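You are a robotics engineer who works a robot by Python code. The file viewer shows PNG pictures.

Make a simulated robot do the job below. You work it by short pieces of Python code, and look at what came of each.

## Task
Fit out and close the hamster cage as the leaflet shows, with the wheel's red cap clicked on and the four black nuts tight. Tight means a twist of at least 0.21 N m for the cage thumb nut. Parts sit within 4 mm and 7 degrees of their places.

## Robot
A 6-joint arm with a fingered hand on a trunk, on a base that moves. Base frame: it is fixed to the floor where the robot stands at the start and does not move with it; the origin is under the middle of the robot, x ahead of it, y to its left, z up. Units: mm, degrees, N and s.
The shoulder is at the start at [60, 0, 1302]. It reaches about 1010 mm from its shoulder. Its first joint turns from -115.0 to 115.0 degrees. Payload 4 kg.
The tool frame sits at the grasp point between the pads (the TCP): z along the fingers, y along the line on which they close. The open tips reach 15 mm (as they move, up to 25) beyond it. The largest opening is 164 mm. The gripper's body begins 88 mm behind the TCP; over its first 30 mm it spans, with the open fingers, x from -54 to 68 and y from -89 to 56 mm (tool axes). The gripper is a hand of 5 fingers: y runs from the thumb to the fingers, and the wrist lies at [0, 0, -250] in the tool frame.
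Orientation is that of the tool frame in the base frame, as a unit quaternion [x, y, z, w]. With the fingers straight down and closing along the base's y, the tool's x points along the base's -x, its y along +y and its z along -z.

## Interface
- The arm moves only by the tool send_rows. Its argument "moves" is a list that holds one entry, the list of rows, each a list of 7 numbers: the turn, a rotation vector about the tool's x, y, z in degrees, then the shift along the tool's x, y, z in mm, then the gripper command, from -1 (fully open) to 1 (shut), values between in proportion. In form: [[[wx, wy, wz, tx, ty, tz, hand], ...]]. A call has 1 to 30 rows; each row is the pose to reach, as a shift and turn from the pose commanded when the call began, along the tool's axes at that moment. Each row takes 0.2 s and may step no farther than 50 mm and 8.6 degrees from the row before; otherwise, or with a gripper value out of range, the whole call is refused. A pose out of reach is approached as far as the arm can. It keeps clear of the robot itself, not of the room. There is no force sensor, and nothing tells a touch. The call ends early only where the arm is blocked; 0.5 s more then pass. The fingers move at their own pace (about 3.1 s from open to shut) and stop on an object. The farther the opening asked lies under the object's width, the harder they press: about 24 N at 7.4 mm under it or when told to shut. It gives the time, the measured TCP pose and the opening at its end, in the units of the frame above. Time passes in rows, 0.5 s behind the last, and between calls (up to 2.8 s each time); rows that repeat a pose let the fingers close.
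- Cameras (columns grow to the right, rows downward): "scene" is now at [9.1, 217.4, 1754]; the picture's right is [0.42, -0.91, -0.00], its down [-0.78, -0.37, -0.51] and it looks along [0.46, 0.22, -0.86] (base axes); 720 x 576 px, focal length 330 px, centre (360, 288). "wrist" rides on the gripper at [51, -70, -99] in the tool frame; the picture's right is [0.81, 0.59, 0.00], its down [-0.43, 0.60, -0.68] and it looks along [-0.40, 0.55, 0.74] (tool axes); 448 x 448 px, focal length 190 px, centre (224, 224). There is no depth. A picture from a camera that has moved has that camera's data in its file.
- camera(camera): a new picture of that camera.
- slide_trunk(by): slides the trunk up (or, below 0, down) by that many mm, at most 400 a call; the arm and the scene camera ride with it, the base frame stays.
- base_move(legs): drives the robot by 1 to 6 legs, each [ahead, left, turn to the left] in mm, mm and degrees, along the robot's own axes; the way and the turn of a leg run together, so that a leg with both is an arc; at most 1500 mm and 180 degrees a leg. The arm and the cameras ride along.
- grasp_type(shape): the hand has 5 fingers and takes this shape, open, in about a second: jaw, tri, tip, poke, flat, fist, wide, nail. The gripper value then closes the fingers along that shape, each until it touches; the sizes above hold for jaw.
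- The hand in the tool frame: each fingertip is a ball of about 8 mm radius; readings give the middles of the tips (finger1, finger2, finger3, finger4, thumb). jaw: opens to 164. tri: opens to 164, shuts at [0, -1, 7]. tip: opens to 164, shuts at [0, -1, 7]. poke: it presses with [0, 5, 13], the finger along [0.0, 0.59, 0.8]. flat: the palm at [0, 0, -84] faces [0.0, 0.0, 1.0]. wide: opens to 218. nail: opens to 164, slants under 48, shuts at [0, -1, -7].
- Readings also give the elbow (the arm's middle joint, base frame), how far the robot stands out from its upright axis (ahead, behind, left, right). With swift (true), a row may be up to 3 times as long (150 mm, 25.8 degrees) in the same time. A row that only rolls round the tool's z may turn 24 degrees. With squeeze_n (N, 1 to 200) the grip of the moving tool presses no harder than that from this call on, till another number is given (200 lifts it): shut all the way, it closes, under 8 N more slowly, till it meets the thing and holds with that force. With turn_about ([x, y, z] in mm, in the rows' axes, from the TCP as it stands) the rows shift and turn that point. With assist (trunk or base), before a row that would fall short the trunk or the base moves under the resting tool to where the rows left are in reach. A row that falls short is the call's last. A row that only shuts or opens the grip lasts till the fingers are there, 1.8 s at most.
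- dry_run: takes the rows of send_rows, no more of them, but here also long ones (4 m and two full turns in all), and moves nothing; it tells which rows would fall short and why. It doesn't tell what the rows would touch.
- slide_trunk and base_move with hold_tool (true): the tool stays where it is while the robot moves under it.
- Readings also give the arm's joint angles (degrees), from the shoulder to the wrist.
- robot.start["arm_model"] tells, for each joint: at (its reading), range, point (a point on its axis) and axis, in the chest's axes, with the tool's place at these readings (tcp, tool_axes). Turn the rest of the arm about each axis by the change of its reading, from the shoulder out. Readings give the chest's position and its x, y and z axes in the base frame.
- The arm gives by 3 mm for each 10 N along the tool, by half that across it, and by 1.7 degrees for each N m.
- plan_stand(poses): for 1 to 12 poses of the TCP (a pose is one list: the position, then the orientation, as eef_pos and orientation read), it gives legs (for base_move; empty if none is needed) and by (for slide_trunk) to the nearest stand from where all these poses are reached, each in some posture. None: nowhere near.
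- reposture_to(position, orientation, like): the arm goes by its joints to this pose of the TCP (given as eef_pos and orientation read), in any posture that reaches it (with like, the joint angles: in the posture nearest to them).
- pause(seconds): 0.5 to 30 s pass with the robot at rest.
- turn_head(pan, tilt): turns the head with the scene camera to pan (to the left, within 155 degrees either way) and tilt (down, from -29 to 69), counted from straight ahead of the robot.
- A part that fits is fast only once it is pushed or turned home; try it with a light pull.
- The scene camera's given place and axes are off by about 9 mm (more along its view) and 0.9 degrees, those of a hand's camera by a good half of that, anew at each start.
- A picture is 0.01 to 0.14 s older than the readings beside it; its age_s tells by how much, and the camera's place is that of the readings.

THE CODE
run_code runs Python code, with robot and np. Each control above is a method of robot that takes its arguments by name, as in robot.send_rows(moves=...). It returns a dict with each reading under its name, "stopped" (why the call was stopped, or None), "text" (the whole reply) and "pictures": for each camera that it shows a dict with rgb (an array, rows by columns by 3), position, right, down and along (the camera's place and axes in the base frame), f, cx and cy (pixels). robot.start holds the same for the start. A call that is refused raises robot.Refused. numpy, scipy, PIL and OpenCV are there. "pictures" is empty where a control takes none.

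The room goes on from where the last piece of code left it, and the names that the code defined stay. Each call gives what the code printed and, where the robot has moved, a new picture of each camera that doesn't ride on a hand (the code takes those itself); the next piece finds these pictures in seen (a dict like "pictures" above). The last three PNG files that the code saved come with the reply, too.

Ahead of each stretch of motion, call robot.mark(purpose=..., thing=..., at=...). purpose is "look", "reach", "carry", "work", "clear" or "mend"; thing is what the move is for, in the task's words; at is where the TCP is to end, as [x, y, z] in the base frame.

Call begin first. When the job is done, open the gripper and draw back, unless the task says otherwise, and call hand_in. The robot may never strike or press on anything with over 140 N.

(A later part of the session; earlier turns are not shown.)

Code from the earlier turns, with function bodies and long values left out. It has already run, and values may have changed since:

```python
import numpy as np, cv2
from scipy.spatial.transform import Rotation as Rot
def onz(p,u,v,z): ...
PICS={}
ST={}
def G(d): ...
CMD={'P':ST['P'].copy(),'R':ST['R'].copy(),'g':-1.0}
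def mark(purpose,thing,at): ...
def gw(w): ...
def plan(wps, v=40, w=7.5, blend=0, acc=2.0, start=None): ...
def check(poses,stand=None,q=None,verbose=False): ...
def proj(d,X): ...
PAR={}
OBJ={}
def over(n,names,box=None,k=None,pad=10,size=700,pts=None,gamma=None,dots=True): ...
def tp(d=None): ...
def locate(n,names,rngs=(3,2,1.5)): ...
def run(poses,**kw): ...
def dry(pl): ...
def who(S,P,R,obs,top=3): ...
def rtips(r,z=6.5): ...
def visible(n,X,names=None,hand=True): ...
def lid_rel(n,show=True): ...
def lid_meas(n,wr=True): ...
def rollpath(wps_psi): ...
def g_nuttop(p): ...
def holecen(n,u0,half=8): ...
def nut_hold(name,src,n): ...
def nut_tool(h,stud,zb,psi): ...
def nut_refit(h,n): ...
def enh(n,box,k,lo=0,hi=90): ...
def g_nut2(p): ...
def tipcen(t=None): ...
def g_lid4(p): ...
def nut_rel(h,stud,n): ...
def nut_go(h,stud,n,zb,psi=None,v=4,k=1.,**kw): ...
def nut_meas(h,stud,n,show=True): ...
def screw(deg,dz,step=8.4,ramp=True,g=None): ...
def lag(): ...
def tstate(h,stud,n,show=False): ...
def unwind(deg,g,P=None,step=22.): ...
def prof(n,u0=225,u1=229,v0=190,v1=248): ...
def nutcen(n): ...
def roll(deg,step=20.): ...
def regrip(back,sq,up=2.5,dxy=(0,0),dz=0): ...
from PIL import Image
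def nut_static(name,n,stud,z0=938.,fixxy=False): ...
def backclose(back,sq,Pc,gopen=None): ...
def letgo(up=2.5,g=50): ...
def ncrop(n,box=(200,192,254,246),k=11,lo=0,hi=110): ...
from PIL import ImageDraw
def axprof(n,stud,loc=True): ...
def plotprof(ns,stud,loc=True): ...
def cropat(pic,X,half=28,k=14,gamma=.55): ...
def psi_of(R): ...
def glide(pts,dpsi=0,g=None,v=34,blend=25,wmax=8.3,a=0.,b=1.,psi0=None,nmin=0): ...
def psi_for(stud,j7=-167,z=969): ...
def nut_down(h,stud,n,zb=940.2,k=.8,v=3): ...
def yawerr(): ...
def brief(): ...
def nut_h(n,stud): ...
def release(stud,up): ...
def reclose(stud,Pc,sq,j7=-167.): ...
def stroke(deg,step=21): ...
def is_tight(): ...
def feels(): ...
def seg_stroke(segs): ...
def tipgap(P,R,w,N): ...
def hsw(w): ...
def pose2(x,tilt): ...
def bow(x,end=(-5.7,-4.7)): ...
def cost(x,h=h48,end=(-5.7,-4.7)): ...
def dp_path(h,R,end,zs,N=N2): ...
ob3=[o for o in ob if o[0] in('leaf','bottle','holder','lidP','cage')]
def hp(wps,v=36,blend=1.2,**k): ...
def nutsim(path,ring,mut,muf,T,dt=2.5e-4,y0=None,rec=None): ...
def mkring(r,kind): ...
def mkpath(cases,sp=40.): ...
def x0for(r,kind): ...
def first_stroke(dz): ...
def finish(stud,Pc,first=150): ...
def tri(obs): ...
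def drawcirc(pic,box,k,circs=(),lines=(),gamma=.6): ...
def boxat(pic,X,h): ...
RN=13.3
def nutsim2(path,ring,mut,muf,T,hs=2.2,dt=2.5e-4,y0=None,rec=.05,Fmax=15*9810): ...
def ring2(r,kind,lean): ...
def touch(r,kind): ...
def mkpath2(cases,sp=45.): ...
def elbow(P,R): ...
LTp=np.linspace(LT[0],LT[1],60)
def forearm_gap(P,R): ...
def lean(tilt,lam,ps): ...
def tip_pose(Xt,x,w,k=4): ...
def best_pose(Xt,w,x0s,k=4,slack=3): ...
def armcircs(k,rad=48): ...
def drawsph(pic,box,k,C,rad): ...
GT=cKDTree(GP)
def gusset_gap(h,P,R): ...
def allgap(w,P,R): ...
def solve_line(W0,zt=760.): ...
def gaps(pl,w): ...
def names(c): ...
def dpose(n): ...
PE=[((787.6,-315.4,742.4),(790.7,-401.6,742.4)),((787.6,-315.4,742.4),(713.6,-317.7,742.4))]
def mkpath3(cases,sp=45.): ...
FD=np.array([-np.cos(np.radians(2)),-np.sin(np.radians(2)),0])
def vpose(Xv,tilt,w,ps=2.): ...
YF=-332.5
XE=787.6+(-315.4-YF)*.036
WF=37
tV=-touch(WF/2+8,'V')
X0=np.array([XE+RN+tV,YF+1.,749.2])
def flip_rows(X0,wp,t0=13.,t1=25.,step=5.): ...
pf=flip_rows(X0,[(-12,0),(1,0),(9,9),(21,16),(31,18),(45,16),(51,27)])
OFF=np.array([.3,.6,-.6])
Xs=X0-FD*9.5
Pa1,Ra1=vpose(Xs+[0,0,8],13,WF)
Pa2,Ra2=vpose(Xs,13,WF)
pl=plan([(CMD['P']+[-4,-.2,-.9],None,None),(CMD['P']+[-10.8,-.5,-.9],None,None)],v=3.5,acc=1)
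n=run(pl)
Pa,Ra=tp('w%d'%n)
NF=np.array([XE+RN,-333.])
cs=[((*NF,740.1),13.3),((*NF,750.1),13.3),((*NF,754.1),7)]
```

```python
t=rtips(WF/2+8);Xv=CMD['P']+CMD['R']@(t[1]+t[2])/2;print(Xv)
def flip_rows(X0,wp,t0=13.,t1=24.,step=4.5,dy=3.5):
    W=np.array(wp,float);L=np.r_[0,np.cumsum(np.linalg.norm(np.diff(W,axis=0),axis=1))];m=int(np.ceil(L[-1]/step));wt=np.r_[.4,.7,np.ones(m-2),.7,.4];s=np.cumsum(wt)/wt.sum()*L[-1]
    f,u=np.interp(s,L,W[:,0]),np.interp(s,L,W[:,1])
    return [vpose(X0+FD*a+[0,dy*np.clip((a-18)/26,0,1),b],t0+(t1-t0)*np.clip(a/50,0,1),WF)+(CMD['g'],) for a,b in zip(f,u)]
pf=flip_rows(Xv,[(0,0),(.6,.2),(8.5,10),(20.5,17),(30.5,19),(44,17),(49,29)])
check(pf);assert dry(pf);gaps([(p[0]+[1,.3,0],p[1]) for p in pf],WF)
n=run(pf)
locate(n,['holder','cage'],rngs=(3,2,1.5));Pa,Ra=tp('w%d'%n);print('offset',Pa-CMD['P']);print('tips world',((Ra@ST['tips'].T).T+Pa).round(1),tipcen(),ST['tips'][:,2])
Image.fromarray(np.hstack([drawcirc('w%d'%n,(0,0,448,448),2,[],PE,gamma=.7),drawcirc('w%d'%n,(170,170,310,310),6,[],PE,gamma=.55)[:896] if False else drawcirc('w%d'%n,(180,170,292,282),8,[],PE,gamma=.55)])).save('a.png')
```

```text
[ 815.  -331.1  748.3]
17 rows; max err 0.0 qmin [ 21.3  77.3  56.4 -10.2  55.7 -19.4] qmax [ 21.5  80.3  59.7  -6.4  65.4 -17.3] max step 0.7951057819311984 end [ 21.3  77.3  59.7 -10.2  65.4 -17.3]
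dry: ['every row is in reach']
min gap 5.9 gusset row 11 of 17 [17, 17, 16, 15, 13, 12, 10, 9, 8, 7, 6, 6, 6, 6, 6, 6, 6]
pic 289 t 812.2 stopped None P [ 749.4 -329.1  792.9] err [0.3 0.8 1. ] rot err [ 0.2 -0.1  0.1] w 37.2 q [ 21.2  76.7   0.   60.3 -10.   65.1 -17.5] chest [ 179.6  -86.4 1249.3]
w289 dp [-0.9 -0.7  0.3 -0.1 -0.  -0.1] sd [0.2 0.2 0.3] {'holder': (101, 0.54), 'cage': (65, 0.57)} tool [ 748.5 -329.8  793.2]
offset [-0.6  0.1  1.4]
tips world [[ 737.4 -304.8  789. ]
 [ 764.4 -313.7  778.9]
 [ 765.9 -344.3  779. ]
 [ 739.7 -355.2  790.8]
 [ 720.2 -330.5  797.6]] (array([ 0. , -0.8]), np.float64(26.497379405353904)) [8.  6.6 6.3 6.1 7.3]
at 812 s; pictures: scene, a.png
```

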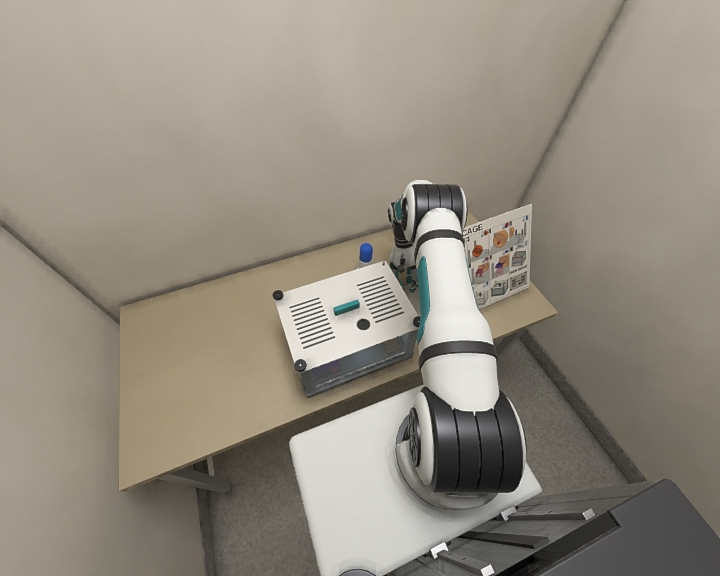

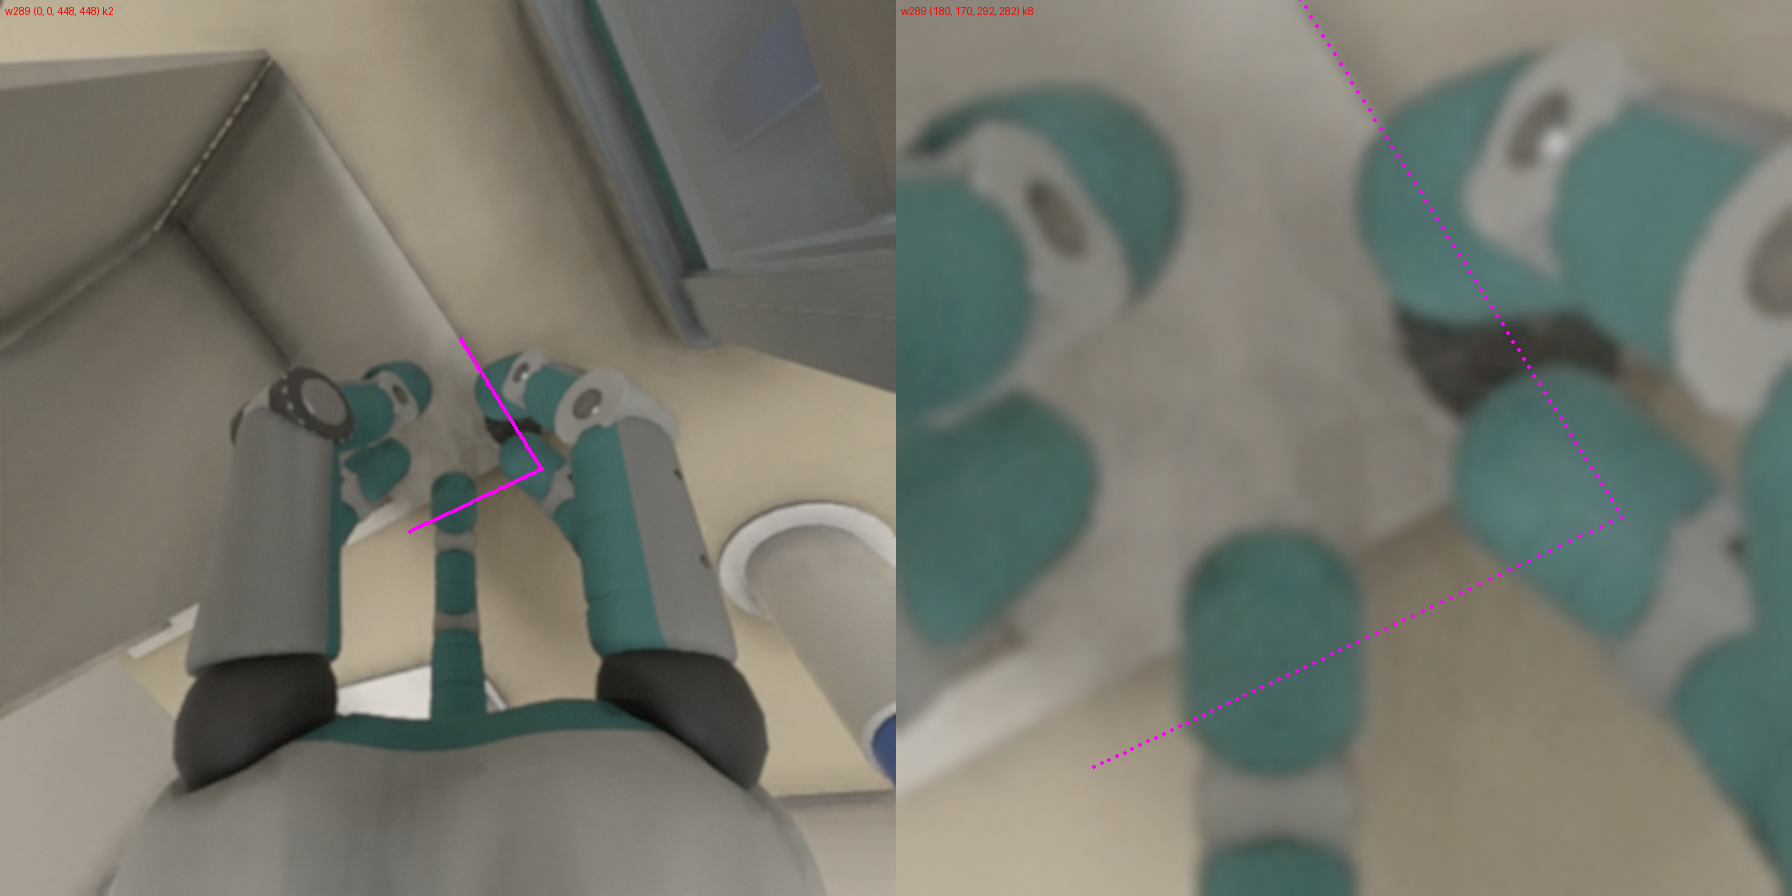

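```python
import inspect
print([k for k in PICS if k.endswith('289') or k.endswith('288')])
from PIL import Image
a=drawcirc('w289',(150,130,350,300),5,gamma=.6)
Image.fromarray(a).save('a.png')
Image.fromarray(PICS['w289']['rgb']).resize((896,896),Image.BICUBIC).save('b.png')
s=PICS['s289']['rgb']
uv=np.array(proj(G('s289'),np.array([[770,-320,750.]]))).ravel();print(uv)
Image.fromarray(drawcirc('s289',(int(uv[0])-90,int(uv[1])-90,int(uv[0])+90,int(uv[1])+90),5,gamma=.7)).save('c.png')
```

```text
['w288', 's288', 'w289', 's289']
[401.1 287.2]
at 812 s; pictures: a.png, b.png, c.png
```

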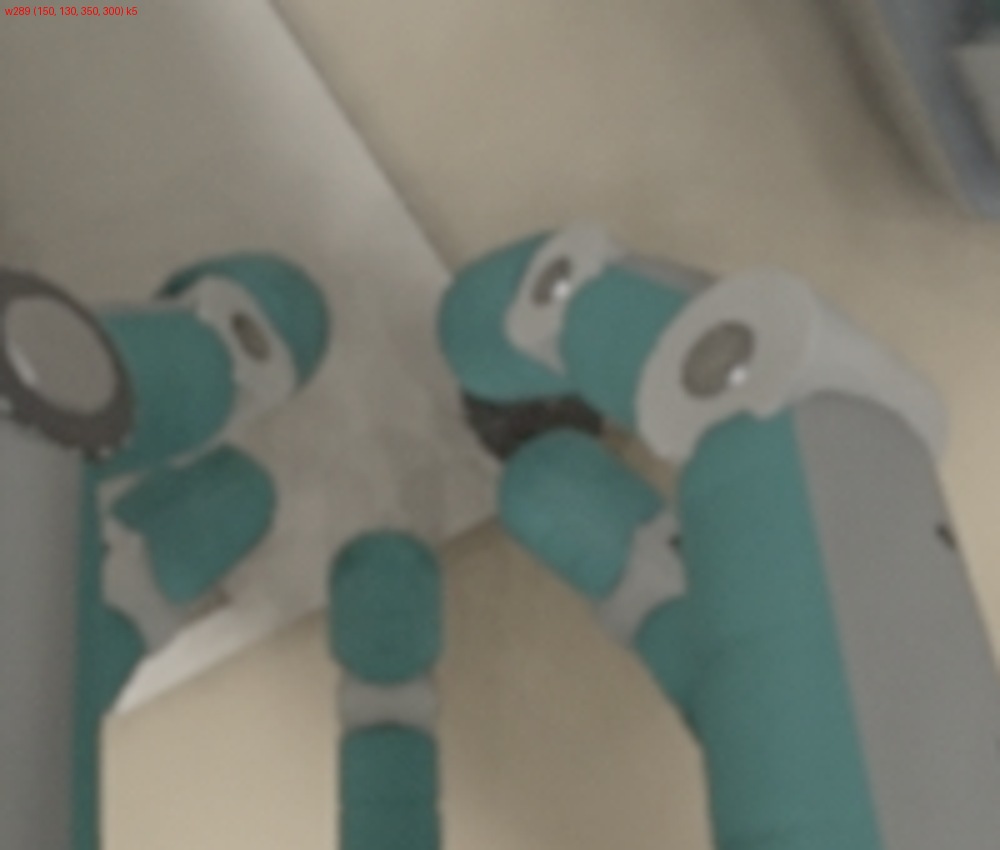

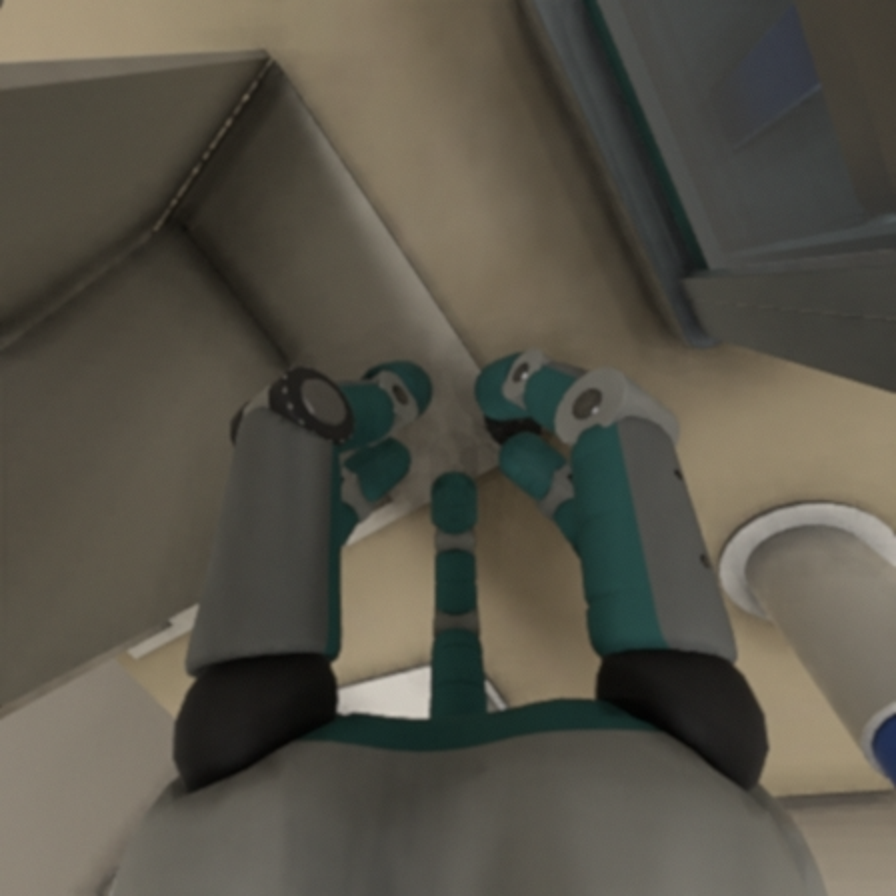

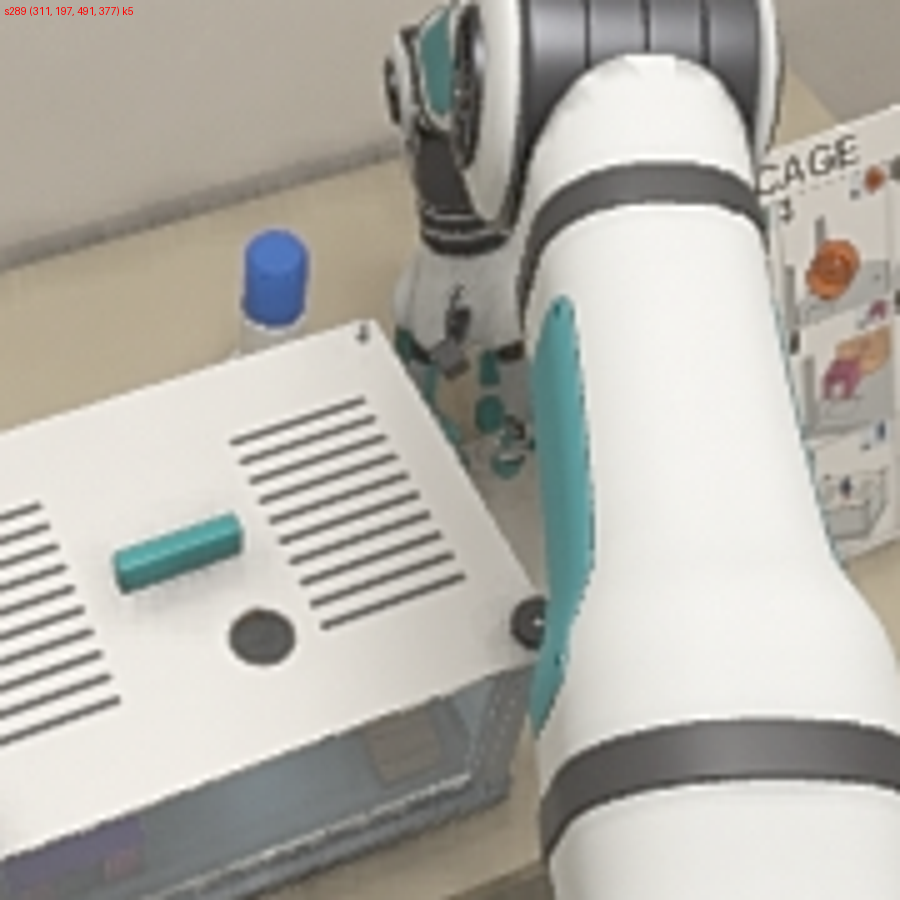

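```python
tw=(ST['R']@np.array(ST['tips']).T).T+ST['P'];print(np.round(tw,1))
for (u,v) in [(243,209.5),(250,221),(269,214),(257,212)]:
    print((u,v),[np.round(onz('w289',u,v,z),1) for z in (742,748,754)])
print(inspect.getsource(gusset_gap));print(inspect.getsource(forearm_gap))
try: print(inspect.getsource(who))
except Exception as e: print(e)
print(type(ob3), ob3 if not callable(ob3) else '')
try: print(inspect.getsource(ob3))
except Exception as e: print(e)
```

```text
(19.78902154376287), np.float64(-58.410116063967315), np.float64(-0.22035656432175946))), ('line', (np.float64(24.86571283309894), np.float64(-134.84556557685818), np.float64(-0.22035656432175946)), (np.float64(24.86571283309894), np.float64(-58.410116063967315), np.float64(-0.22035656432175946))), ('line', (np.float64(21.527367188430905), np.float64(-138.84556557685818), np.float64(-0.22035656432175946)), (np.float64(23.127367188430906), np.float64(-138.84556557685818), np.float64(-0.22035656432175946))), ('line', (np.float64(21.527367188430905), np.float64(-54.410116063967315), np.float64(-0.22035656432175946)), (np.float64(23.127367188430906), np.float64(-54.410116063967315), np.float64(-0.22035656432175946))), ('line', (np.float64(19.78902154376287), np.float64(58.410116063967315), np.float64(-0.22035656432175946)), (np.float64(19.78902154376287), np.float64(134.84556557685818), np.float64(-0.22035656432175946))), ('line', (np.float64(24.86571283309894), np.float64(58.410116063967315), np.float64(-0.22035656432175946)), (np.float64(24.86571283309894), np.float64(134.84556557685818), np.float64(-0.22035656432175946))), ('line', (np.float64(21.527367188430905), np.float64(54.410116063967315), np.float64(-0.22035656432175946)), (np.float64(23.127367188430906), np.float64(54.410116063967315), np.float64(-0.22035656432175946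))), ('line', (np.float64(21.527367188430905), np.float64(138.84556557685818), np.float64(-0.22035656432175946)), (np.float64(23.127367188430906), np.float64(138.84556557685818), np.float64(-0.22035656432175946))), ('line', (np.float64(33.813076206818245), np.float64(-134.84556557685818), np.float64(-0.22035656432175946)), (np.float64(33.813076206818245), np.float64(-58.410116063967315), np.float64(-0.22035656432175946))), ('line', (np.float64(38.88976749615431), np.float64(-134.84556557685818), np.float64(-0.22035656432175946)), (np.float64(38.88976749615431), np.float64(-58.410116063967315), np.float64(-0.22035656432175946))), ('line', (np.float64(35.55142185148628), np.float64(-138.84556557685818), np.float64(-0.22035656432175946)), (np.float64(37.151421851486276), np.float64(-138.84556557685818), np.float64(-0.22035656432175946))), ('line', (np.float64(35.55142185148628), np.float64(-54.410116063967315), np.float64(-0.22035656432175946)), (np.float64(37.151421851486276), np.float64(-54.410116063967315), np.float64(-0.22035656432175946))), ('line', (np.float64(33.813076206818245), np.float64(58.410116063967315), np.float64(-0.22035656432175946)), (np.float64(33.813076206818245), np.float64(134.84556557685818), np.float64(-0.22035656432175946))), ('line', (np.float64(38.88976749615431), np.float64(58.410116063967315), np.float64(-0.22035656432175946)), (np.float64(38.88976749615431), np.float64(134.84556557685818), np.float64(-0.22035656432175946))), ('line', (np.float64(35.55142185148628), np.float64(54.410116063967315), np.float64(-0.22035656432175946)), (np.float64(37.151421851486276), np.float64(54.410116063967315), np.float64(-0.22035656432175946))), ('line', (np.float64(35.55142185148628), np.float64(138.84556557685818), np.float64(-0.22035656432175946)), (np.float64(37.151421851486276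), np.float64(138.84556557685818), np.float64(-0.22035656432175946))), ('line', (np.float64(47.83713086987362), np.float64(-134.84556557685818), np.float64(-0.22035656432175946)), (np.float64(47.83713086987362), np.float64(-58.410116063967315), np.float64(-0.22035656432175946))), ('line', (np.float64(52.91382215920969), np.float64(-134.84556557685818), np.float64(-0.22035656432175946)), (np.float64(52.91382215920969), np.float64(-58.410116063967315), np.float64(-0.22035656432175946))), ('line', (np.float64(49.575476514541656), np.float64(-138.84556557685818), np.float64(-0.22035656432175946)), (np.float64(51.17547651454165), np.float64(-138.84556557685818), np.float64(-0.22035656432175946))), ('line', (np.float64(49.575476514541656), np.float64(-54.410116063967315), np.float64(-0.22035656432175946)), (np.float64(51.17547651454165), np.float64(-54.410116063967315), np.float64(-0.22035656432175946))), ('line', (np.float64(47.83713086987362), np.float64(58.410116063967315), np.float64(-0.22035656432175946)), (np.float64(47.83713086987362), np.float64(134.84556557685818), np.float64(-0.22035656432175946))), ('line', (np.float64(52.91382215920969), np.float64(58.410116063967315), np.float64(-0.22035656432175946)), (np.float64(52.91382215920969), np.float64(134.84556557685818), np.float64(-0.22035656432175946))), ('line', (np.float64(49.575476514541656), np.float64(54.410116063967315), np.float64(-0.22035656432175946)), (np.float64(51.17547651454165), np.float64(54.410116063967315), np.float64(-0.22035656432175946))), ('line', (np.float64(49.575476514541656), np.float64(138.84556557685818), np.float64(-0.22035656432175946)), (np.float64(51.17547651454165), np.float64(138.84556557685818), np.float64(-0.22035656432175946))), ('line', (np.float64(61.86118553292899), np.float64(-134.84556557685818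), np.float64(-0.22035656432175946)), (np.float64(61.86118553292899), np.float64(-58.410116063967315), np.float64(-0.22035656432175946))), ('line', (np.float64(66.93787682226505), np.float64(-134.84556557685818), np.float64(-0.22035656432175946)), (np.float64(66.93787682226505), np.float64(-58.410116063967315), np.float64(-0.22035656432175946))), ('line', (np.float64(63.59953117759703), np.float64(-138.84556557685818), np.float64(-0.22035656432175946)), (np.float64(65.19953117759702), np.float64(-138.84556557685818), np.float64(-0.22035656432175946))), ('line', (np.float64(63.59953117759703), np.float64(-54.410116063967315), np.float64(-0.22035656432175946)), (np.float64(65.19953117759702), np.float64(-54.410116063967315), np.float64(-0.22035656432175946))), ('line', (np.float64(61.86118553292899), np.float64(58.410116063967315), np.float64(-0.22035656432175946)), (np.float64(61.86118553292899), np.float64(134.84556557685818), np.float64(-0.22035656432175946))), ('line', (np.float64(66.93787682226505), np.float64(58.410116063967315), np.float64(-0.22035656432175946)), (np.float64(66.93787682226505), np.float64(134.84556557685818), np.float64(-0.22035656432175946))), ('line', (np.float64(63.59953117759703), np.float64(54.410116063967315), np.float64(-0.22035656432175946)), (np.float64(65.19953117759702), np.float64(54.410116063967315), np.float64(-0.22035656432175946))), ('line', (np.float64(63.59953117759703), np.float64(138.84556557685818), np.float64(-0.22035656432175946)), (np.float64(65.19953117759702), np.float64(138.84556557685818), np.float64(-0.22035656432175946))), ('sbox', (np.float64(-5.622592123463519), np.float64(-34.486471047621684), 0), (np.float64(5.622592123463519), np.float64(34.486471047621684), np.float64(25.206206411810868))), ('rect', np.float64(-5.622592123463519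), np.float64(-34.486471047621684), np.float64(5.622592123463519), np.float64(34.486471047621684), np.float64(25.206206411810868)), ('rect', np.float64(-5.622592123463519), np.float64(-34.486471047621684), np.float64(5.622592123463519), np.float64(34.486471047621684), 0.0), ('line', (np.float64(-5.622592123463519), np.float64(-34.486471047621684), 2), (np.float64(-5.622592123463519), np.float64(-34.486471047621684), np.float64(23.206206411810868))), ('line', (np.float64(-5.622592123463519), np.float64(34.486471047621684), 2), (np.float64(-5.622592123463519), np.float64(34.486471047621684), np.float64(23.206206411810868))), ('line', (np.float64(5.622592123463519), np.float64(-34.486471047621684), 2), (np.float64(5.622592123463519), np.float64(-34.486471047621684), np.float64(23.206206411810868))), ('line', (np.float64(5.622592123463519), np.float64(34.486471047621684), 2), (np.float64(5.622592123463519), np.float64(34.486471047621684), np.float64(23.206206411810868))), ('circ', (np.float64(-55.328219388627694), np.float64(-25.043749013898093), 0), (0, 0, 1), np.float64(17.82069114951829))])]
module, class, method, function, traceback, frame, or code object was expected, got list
at 812 s; pictures: none, as the robot has not moved
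```

```python
print(np.round(tw,1))
for (u,v) in [(243,209.5),(250,221),(269,214),(257,212)]:
    print((u,v),[np.round(onz('w289',u,v,z),1) for z in (742,748,754)])
print([ (o[0],len(o[1]),len(o[2]) if len(o)>2 else None) if isinstance(o,(tuple,list)) else o for o in ob3][:20] if False else [str(o)[:90] for o in ob3])
print({k:round(float(v),2) for k,v in PAR.items() if k.startswith('leaf')})
print(str(OBJ['leaf'])[:1500])
```

```text
[[ 738.2 -304.2  788.7]
 [ 765.2 -313.   778.6]
 [ 766.8 -343.6  778.6]
 [ 740.6 -354.5  790.4]
 [ 721.1 -329.9  797.3]]
(243, 209.5) [array([ 752.8, -326.7,  742. ]), array([ 751.5, -324.9,  748. ]), array([ 750.2, -323.2,  754. ])]
(250, 221) [array([ 766.4, -326.5,  742. ]), array([ 764.7, -324.8,  748. ]), array([ 762.9, -323. ,  754. ])]
(269, 214) [array([ 768.4, -306.9,  742. ]), array([ 766.6, -305.8,  748. ]), array([ 764.8, -304.7,  754. ])]
(257, 212) [array([ 761.3, -315.9,  742. ]), array([ 759.8, -314.5,  748. ]), array([ 758.2, -313.2,  754. ])]
["('cage', array([[ 1., -0.,  0.],\n       [ 0.,  1.,  0.],\n       [ 0.,  0.,  1.]]), array([", "('leaf', array([[ 0.9, -0. ,  0.5],\n       [ 0. ,  1. ,  0. ],\n       [-0.5, -0. ,  0.9]])", "('holder', array([[1., 0., 0.],\n       [0., 1., 0.],\n       [0., 0., 1.]]), array([ 883.8,", "('bottle', array([[1., 0., 0.],\n       [0., 1., 0.],\n       [0., 0., 1.]]), array([ 883.8,", "('lidP', array([[ 1., -0., -0.],\n       [ 0.,  1.,  0.],\n       [ 0., -0.,  1.]]), array(["]
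{'leaf.x': 595.84, 'leaf.y': -322.59, 'leaf.z': 745.29, 'leaf.rx': 0.0, 'leaf.ry': 30.1, 'leaf.rz': 2.17, 'leaf.w': 420.22, 'leaf.h': 300.6}
<Obj object at 0x7f14bf47aad0>
at 812 s; pictures: none, as the robot has not moved
```

```python
def camP(P,R): return P+R@np.array([51,-70,-99.])
def visfrac(P,R,w,Xn,r=16):
    h=hsw(w);C=camP(P,R);S=(R@h[:,:3].T).T+P
    a=np.linspace(0,2*np.pi,16,endpoint=False);pts=np.r_[[Xn],Xn+np.c_[r*np.cos(a),r*np.sin(a),0*a]]
    keep=np.linalg.norm(S-C,axis=1)>h[:,3]+8
    ok=0
    for X in pts:
        u=(X-C)/np.linalg.norm(X-C);s=np.clip((S-C)@u,0,np.linalg.norm(X-C));d=np.linalg.norm(S-C-s[:,None]*u,axis=1)-h[:,3]
        ok+=d[keep].min()>0
    return ok/len(pts)
Xn=np.array([757,-312,750.])
print(visfrac(CMD['P'],CMD['R'],37,Xn))
for dx in (15,25,35,45,60):
    for dy in (0,8,16):
        P=CMD['P']+[dx,dy,0];R=lean(22,2,2.)
        print(dx,dy,round(visfrac(P,R,37,Xn),2),allgap(37,P,R))
```

```text
0.4117647058823529
15 0 0.65 (np.float64(8.797113050717776), 'gusset')
15 8 0.65 (8.7, ('lidP', 7))
15 16 0.76 (1.7, ('lidP', 7))
25 0 0.71 (np.float64(14.818448153615748), 'gusset')
25 8 0.76 (8.9, ('lidP', 7))
25 16 0.71 (1.9, ('lidP', 7))
35 0 0.82 (16.4, ('lidP', 7))
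35 8 0.82 (9.0, ('lidP', 7))
35 16 0.82 (2.0, ('lidP', 7))
45 0 1.0 (16.5, ('lidP', 7))
45 8 1.0 (9.1, ('lidP', 7))
45 16 0.82 (2.1, ('lidP', 7))
60 0 1.0 (19.9, ('lidP', 7))
60 8 1.0 (13.3, ('lidP', 7))
60 16 1.0 (7.3, ('lidP', 7))
at 812 s; pictures: none, as the robot has not moved
```

```python
P1=CMD['P']+[45,0,1];R1=lean(22,2,2.)
pl=plan([(P1,R1,None)],v=18);gaps(pl,37);print(dry(pl))
mark('mend','third black nut',P1)
n=run(pl);print(n,ST['P'],ST['q'])
Image.fromarray(PICS['w%d'%n]['rgb']).resize((896,896),Image.BICUBIC).save('a.png')
Image.fromarray(np.array(cropat('w%d'%n,[757,-312,748],36,12))).save('b.png')
```

```text
min gap 6.1 gusset row 0 of 5 [6, 9, 16, 16, 16]
dry: ['every row is in reach']
True
pic 290 t 813.6 stopped None P [ 795.2 -330.1  792.5] err [ 1.1 -0.2 -0.4] rot err [-0.   0.2  0.1] w 37.2 q [ 20.   83.5   0.   45.5  -8.7  71.7 -18. ] chest [ 179.9  -86.3 1249.3]
290 [ 795.2 -330.1  792.5] [ 20.   83.5   0.   45.5  -8.7  71.7 -18. ]
at 814 s; pictures: scene, a.png, b.png
```

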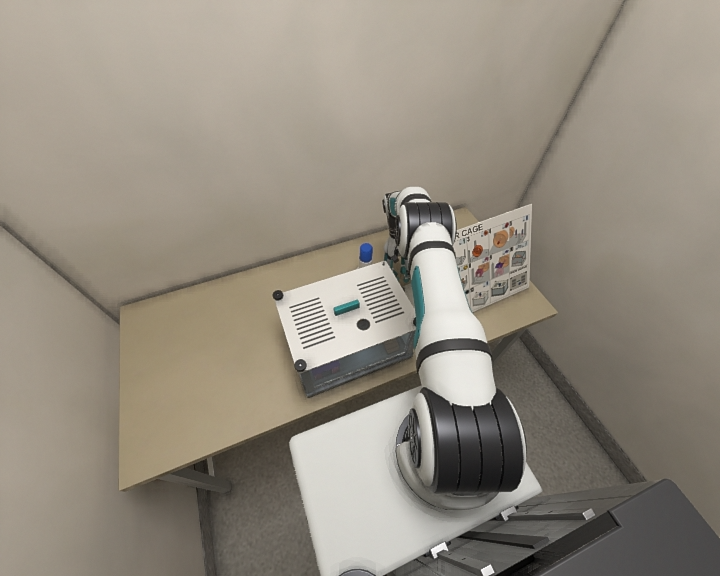

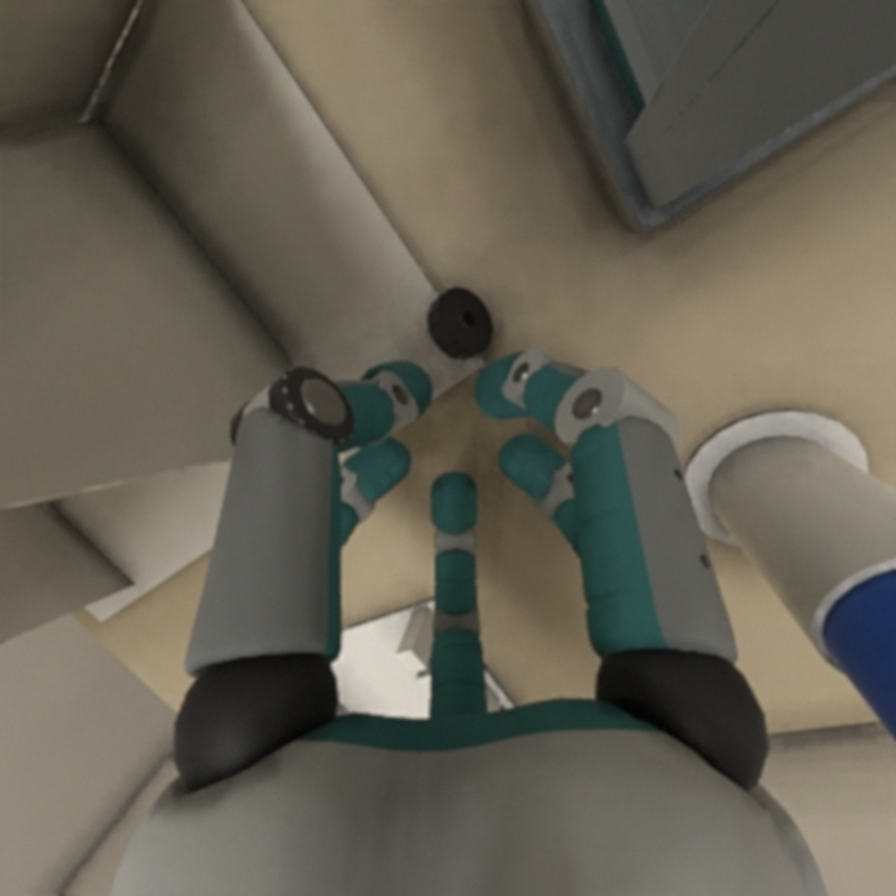

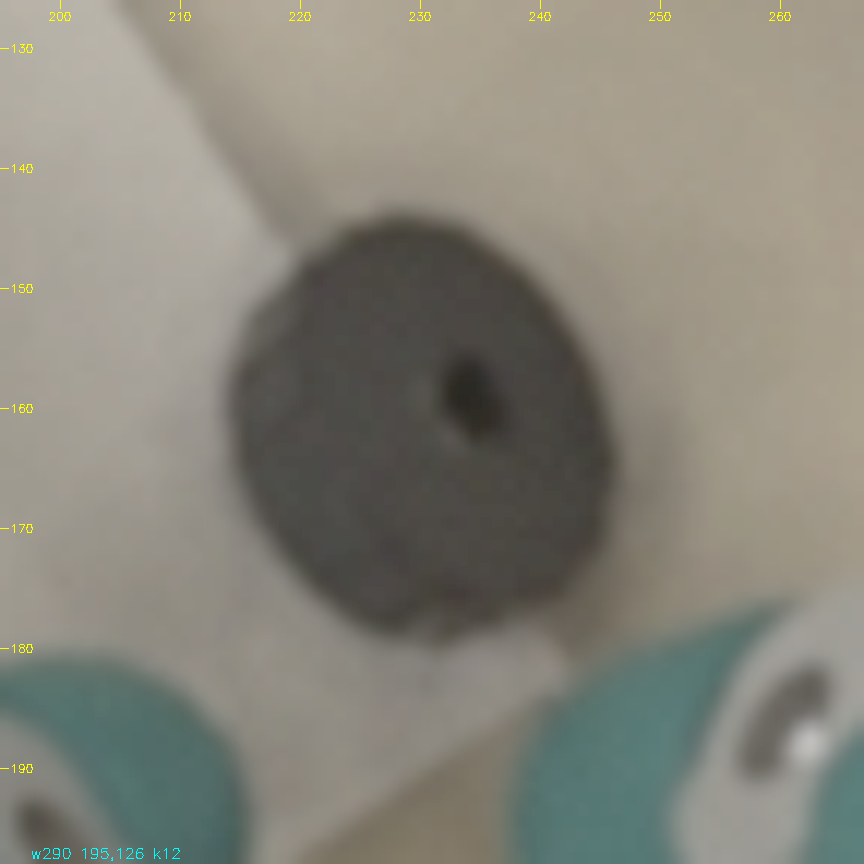

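```python
im=PICS['w290']['rgb'][138:186,206:254].astype(float)
e=np.clip((im-8)/42,0,1)**1.0*255
Image.fromarray(e.astype(np.uint8)).resize((912,912),Image.BICUBIC).save('a.png')
print(im[24,24],im[20,28],im[20,12])
print(G('w290') if False else '', np.round(camP(ST['P'],ST['R']),1))
print(OBJ['nut2'].__dict__.keys())
print({k:round(float(v),2) for k,v in PAR.items() if k.startswith('nut')})
for z in (748,752,756,760): print(z,np.round(onz('w290',234.3,159.2,z),1))
print('plate', [np.round(onz('w290',u,v,742.4),1) for u,v in [(243,182.5),(220,197),(204.5,126),(219.5,147),(121,0)]])
```

```text
[30. 29. 25.] [10. 10.  7.] [34. 32. 29.]
 [ 765.9 -280.   910.6]
dict_keys(['name', 'geom', 'held', 'pics', 'parent', 'keys', 'R0'])
{'nut0.x': 823.9, 'nut0.y': 40.47, 'nut0.rx': 0.0, 'nut0.ry': 0.0, 'nut0.rz': 0.0, 'nut0.h': 14.07, 'nut0.r': 13.82, 'nut0.hole': 3.0, 'nut1.x': 848.93, 'nut1.y': -32.69, 'nut1.rx': 0.0, 'nut1.ry': 0.0, 'nut1.rz': 0.0, 'nut1.hole': 3.0, 'nut2.x': 788.4, 'nut2.y': -216.2, 'nut2.rx': 0.0, 'nut2.ry': 0.0, 'nut2.rz': 0.0, 'nut2.hole': 3.0, 'nut3.x': 875.67, 'nut3.y': -321.6, 'nut3.rx': 0.0, 'nut3.ry': 0.0, 'nut3.rz': 0.0, 'nut3.hole': 3.0, 'nut0b.x': 859.6, 'nut0b.y': 30.03, 'nut0b.rx': 0.0, 'nut0b.ry': 0.0, 'nut0b.rz': 0.0}
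748 [ 756.3 -308.7  748. ]
752 [ 756.3 -307.9  752. ]
756 [ 756.4 -307.1  756. ]
760 [ 756.4 -306.4  760. ]
plate [array([ 777.8, -313.5,  742.4]), array([ 778.7, -340.1,  742.4]), array([ 719.7, -317.8,  742.4]), array([ 740.7, -315.7,  742.4]), array([ 616.5, -324. ,  742.4])]
at 814 s; pictures: a.png
```

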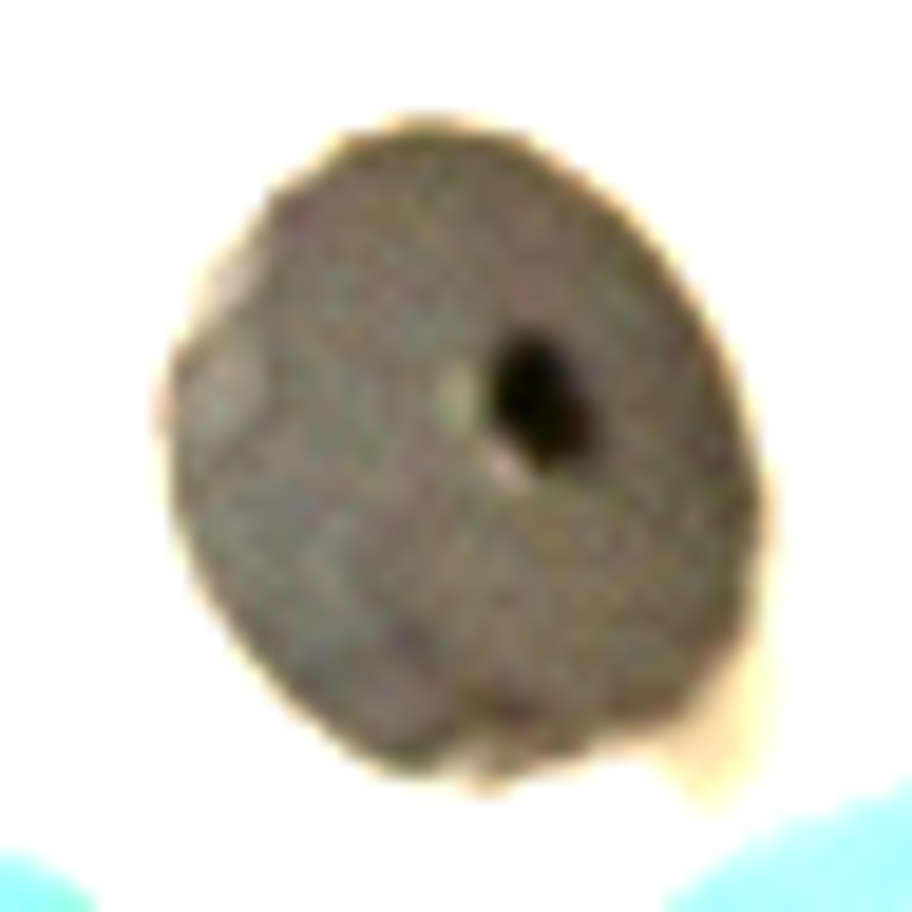

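```python
from scipy.optimize import least_squares
from scipy.spatial import ConvexHull, cKDTree
import cv2
def nutpts(c,th,az,r=13.4):
    n=np.array([np.sin(np.radians(th))*np.cos(np.radians(az)),np.sin(np.radians(th))*np.sin(np.radians(az)),np.cos(np.radians(th))])
    e1=np.array([-np.sin(np.radians(az)),np.cos(np.radians(az)),0]);e2=np.cross(n,e1);a=np.linspace(0,2*np.pi,60,endpoint=False);C=np.outer(np.cos(a),e1)+np.outer(np.sin(a),e2)
    return [c+r*C,c-10*n+r*C,c-14*n+7*C,c+3*C],n
def uvof(pic,X):
    uv=np.array(proj(G(pic),np.atleast_2d(X)));return uv if uv.shape[0]==len(np.atleast_2d(X)) and uv.shape[1]==2 else uv.T[:,:2]
def outline(pic,c0,rmax=24,frac=.5):
    g=PICS[pic]['rgb'].astype(np.float32).mean(2);out=[]
    for a in np.linspace(0,2*np.pi,48,endpoint=False):
        s=np.arange(8,rmax,.1);x=(c0[0]+s*np.cos(a)).astype(np.float32);y=(c0[1]+s*np.sin(a)).astype(np.float32)
        p=cv2.remap(g,x[None],y[None],cv2.INTER_LINEAR)[0];d=np.gradient(cv2.GaussianBlur(p[None],(0,0),3)[0]);i=np.argmax(d);out.append((x[i],y[i]))
    return np.array(out)
OL=outline('w290',(230,161.5),22)
def resid(x,fixz=True):
    S,n=nutpts(x[:3],x[3],x[4]);uv=uvof('w290',np.vstack(S[:3]));H=ConvexHull(uv)
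    d=(OL@H.equations[:,:2].T+H.equations[:,2]).max(1)
    low=np.vstack(S[:3])[:,2].min()
    return np.r_[d,2*(uvof('w290',x[:3])[0]-[233.9,159.2]),(low-740.1)*3]
rs=least_squares(resid,[756,-308,756.7,50,90],loss='soft_l1');print(np.round(rs.x,1),np.round(np.std(rs.fun),2))
S,n=nutpts(rs.x[:3],rs.x[3],rs.x[4]);print('hub low',np.round(S[2][np.argmin(S[2][:,2])],1),'rim low',np.round(S[1][np.argmin(S[1][:,2])],1))
I=Image.fromarray(np.clip((PICS['w290']['rgb'][138:186,206:254].astype(float)/150)**.6*255,0,255).astype(np.uint8)).resize((912,912),Image.BICUBIC);d=ImageDraw.Draw(I)
for s,col in zip(S,['magenta','cyan','yellow','red']):
    for u,v in uvof('w290',s): x,y=(u+.5-206)*19,(v+.5-138)*19;d.ellipse([x-2,y-2,x+2,y+2],fill=col)
for u,v in OL: x,y=(u+.5-206)*19,(v+.5-138)*19;d.ellipse([x-3,y-3,x+3,y+3],fill='green')
I.save('a.png')
print(GT.data.min(0),GT.data.max(0),len(GT.data),LTp[0],LTp[-1],LTp.shape)
Image.fromarray(np.array(over('s290',['leaf'],(430,190,560,330),7,gamma=1))).save('b.png')
Image.fromarray(np.array(over('w290',['leaf'],(0,0,448,448),2,gamma=.7))).save('c.png')
```

```text
[ 756.2 -307.2  756.7   61.3   90.8] 0.33
hub low [ 756.3 -316.1  743.9] rim low [ 756.2 -309.6  740.2]
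[ 598.5 -404.9  742.5] [ 781.1 -401.9  908. ] 1250 [ 747.5 -316.7 1005.5] [ 763.5 -736.5 1005.5] (60, 3)
at 814 s; pictures: a.png, b.png, c.png
```

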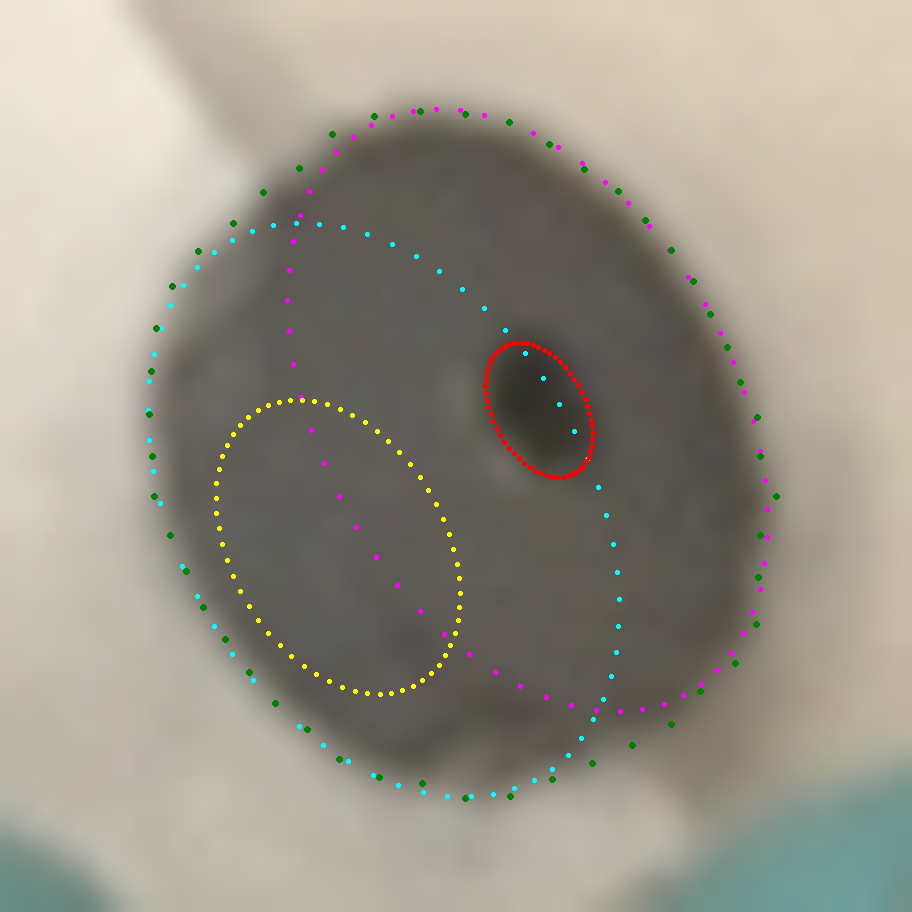

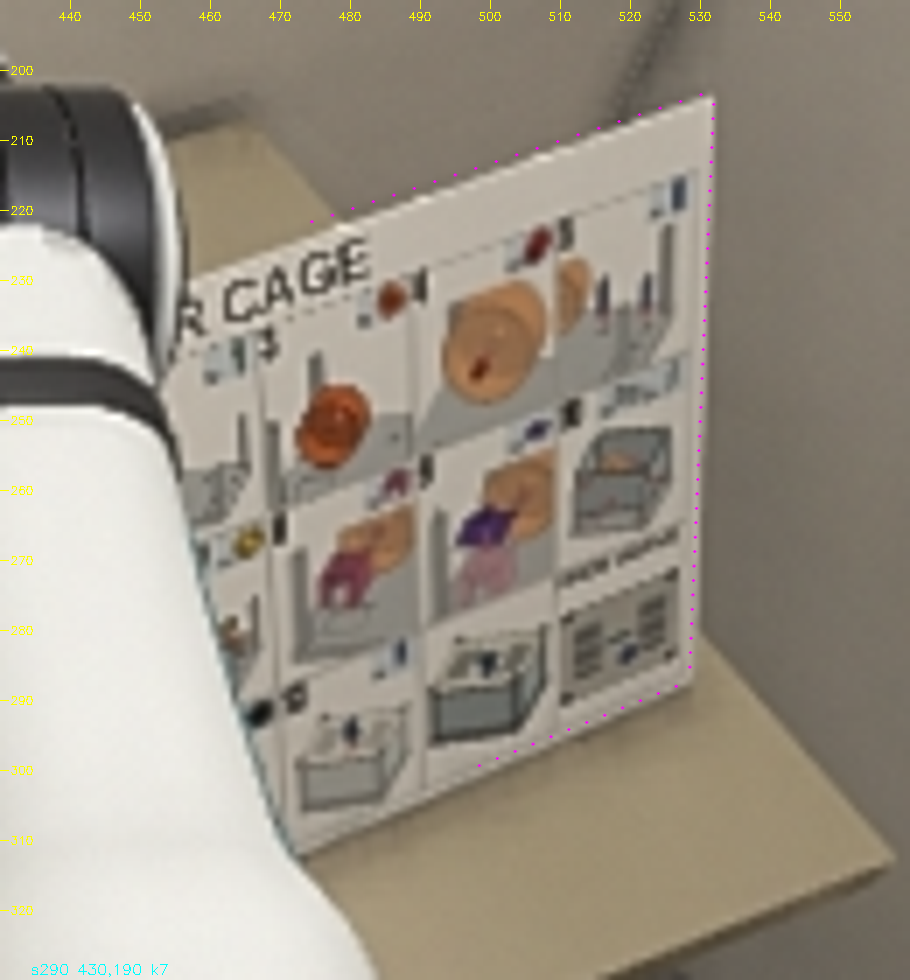

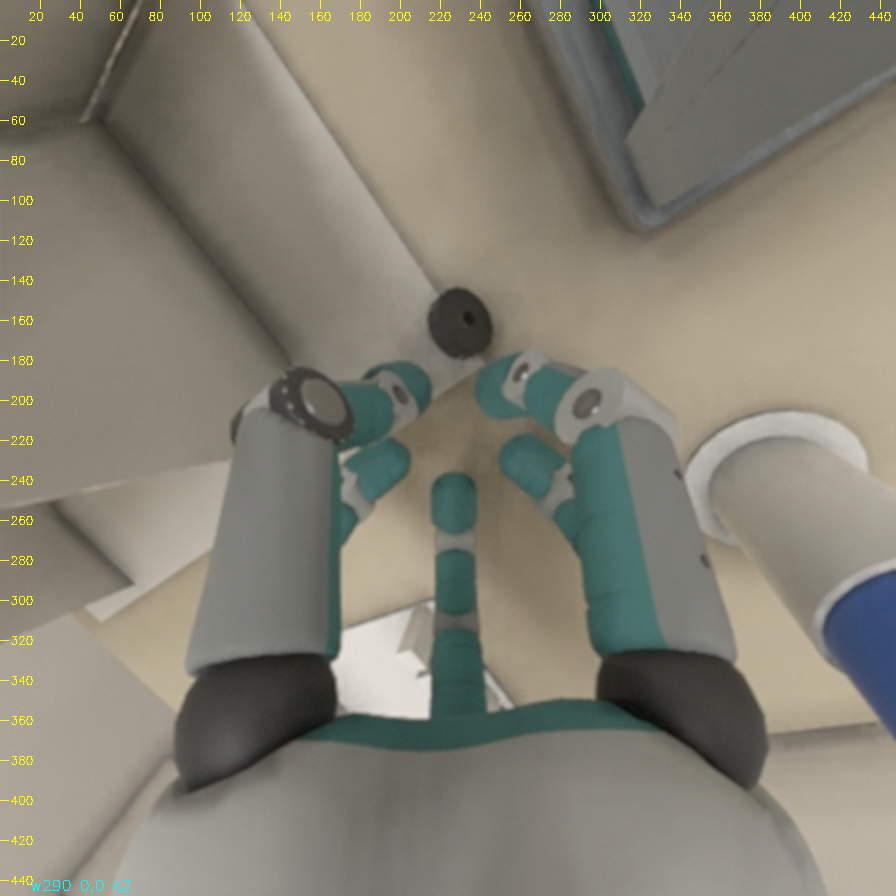

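```python
print('strut tip',np.round(onz('w290',67,292,742.6),1),'strut base',np.round(onz('w290',52,62,742.6),1), 'far corner',np.round(onz('w290',50,311,742.4),1))
ang=np.radians(1.35);Rz=Rot.from_rotvec([0,0,ang]).as_matrix();piv=np.array([690,-736,0.])
mv=lambda X:(np.asarray(X,float)-piv)@Rz.T+piv
print('old->new corner',np.round(mv([787.6,-315.4,742.4]),1),'strut tip',np.round(mv([781.1,-402,742.5]),1),'base',np.round(mv([598.5,-404.9,742.5]),1))
GT_old,LTp_old,ob3_old=GT,LTp,list(ob3)
GT=cKDTree(mv(GT_old.data));LTp=mv(LTp_old)
ob3=[(nm,Rz@Ro,mv(t),pr) if nm=='leaf' else (nm,Ro,t,pr) for nm,Ro,t,pr in ob3_old]
Image.fromarray(drawcirc('w290',(0,0,330,330),3,lines=[(mv(p),mv(q)) for p,q in PE]+[(mv([781.1,-402,742.5]),mv([732,-403,908])),(mv([781.1,-402,742.5]),mv([598.5,-404.9,742.5]))],gamma=.7)).save('a.png')
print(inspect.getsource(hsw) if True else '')
print(np.round(rtips(26.5),1))
```

```text
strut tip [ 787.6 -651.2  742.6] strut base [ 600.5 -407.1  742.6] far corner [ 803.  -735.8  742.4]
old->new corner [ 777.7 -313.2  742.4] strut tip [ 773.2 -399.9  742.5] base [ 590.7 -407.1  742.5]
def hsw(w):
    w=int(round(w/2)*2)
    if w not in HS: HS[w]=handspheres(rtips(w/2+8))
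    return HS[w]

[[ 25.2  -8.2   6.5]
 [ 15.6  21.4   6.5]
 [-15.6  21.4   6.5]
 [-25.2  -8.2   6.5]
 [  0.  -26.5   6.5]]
at 814 s; pictures: a.png
```

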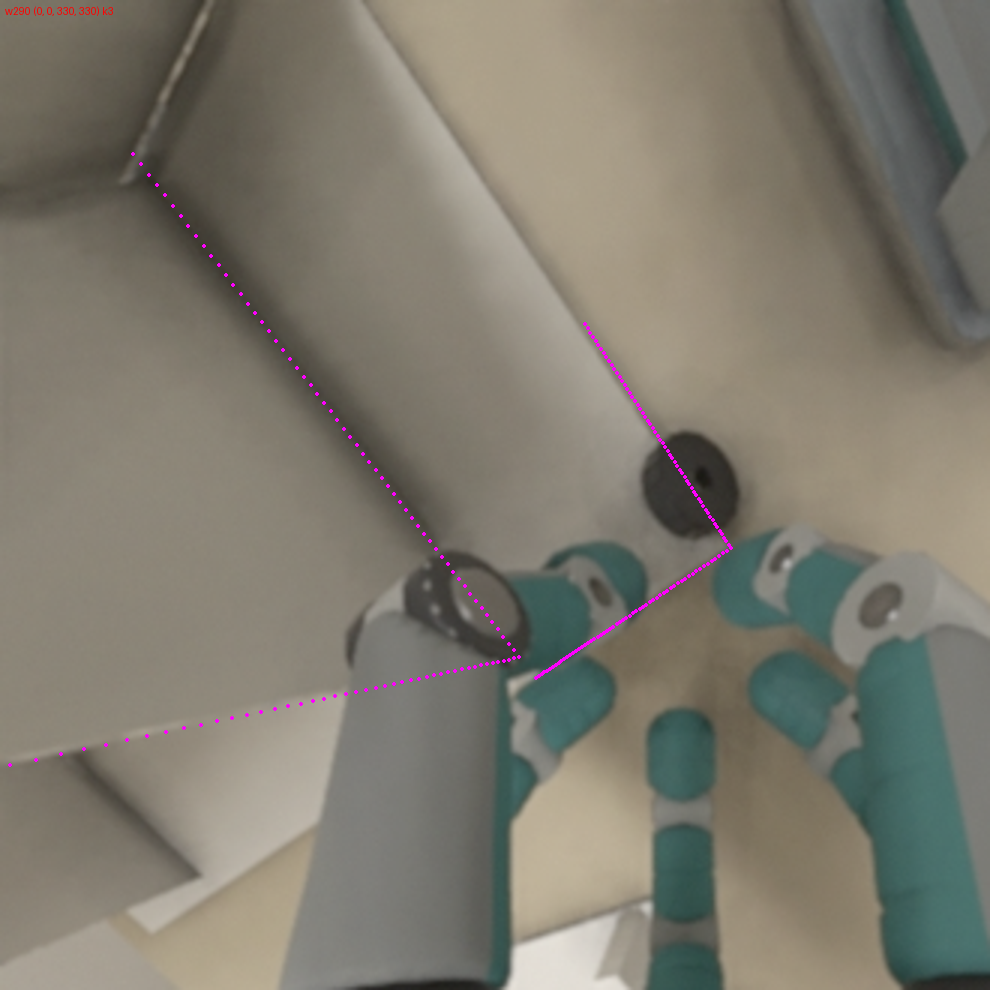

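```python
NX=rs.x.copy()
def nutcloud(c,th,az):
    S,n=nutpts(np.array(c,float),th,az,13.5);out=[S[2]]
    for f in np.linspace(0,1,6): out.append(S[0]*f+S[1]*(1-f))
    for f in (.3,.6): out+= [S[0]*f+(1-f)*np.array(c), S[1]*f+(1-f)*(np.array(c)-10*n)]
    return np.vstack(out)
NT=cKDTree(nutcloud(NX[:3],NX[3],NX[4]))
def fing_gap(w,P,R,tree):
    h=hsw(w);d=tree.query((R@h[:,:3].T).T+P)[0]-h[:,3];return {int(l):round(float(d[h[:,4]==l].min()),1) for l in np.unique(h[:,4]) if l<5}
res=[]
for k in (0,1):
  for w in (24,28,32,36):
    for ps in (-6,0,6,12,18,24):
      for lx in (10,12,14,17,20):
        for ly in (-3,0,3):
            g=[]
            for Y in (-299,-313):
                P,R,t=tip_pose(np.array([756.2,Y,768.]),[lx,ly,ps],w,k);a=allgap(w,P,R);fg=fing_gap(w,P,R,NT);g+=[a,(min(v for l,v in fg.items() if l!=k)+3,'nut')]
            m=min(g,key=lambda a:a[0]);res.append((round(float(m[0]),1),k,w,ps,lx,ly,m[1]))
res.sort(key=lambda a:-a[0])
for r_ in res[:14]: print(r_)
print([r_ for r_ in res if r_[2]==36][:6])
```

```text
(9.8, 0, 36, 12, 20, 3, 'nut')
(9.5, 0, 36, 12, 17, 3, 'nut')
(9.2, 0, 32, 6, 20, 3, 'nut')
(9.1, 0, 36, 6, 20, 3, 'gusset')
(9.1, 0, 36, 12, 14, 3, 'nut')
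(8.9, 0, 32, 6, 17, 3, 'gusset')
(8.9, 0, 36, 12, 20, 0, 'nut')
(8.8, 0, 36, 12, 12, 3, 'nut')
(8.5, 0, 36, 12, 10, 3, 'nut')
(8.5, 0, 36, 12, 17, 0, 'nut')
(8.5, 0, 36, 18, 20, 3, 'nut')
(8.2, 0, 32, 12, 20, 3, 'nut')
(8.1, 0, 36, 12, 14, 0, 'nut')
(8.1, 0, 36, 18, 17, 3, 'nut')
[(9.8, 0, 36, 12, 20, 3, 'nut'), (9.5, 0, 36, 12, 17, 3, 'nut'), (9.1, 0, 36, 6, 20, 3, 'gusset'), (9.1, 0, 36, 12, 14, 3, 'nut'), (8.9, 0, 36, 12, 20, 0, 'nut'), (8.8, 0, 36, 12, 12, 3, 'nut')]
at 814 s; pictures: none, as the robot has not moved
```

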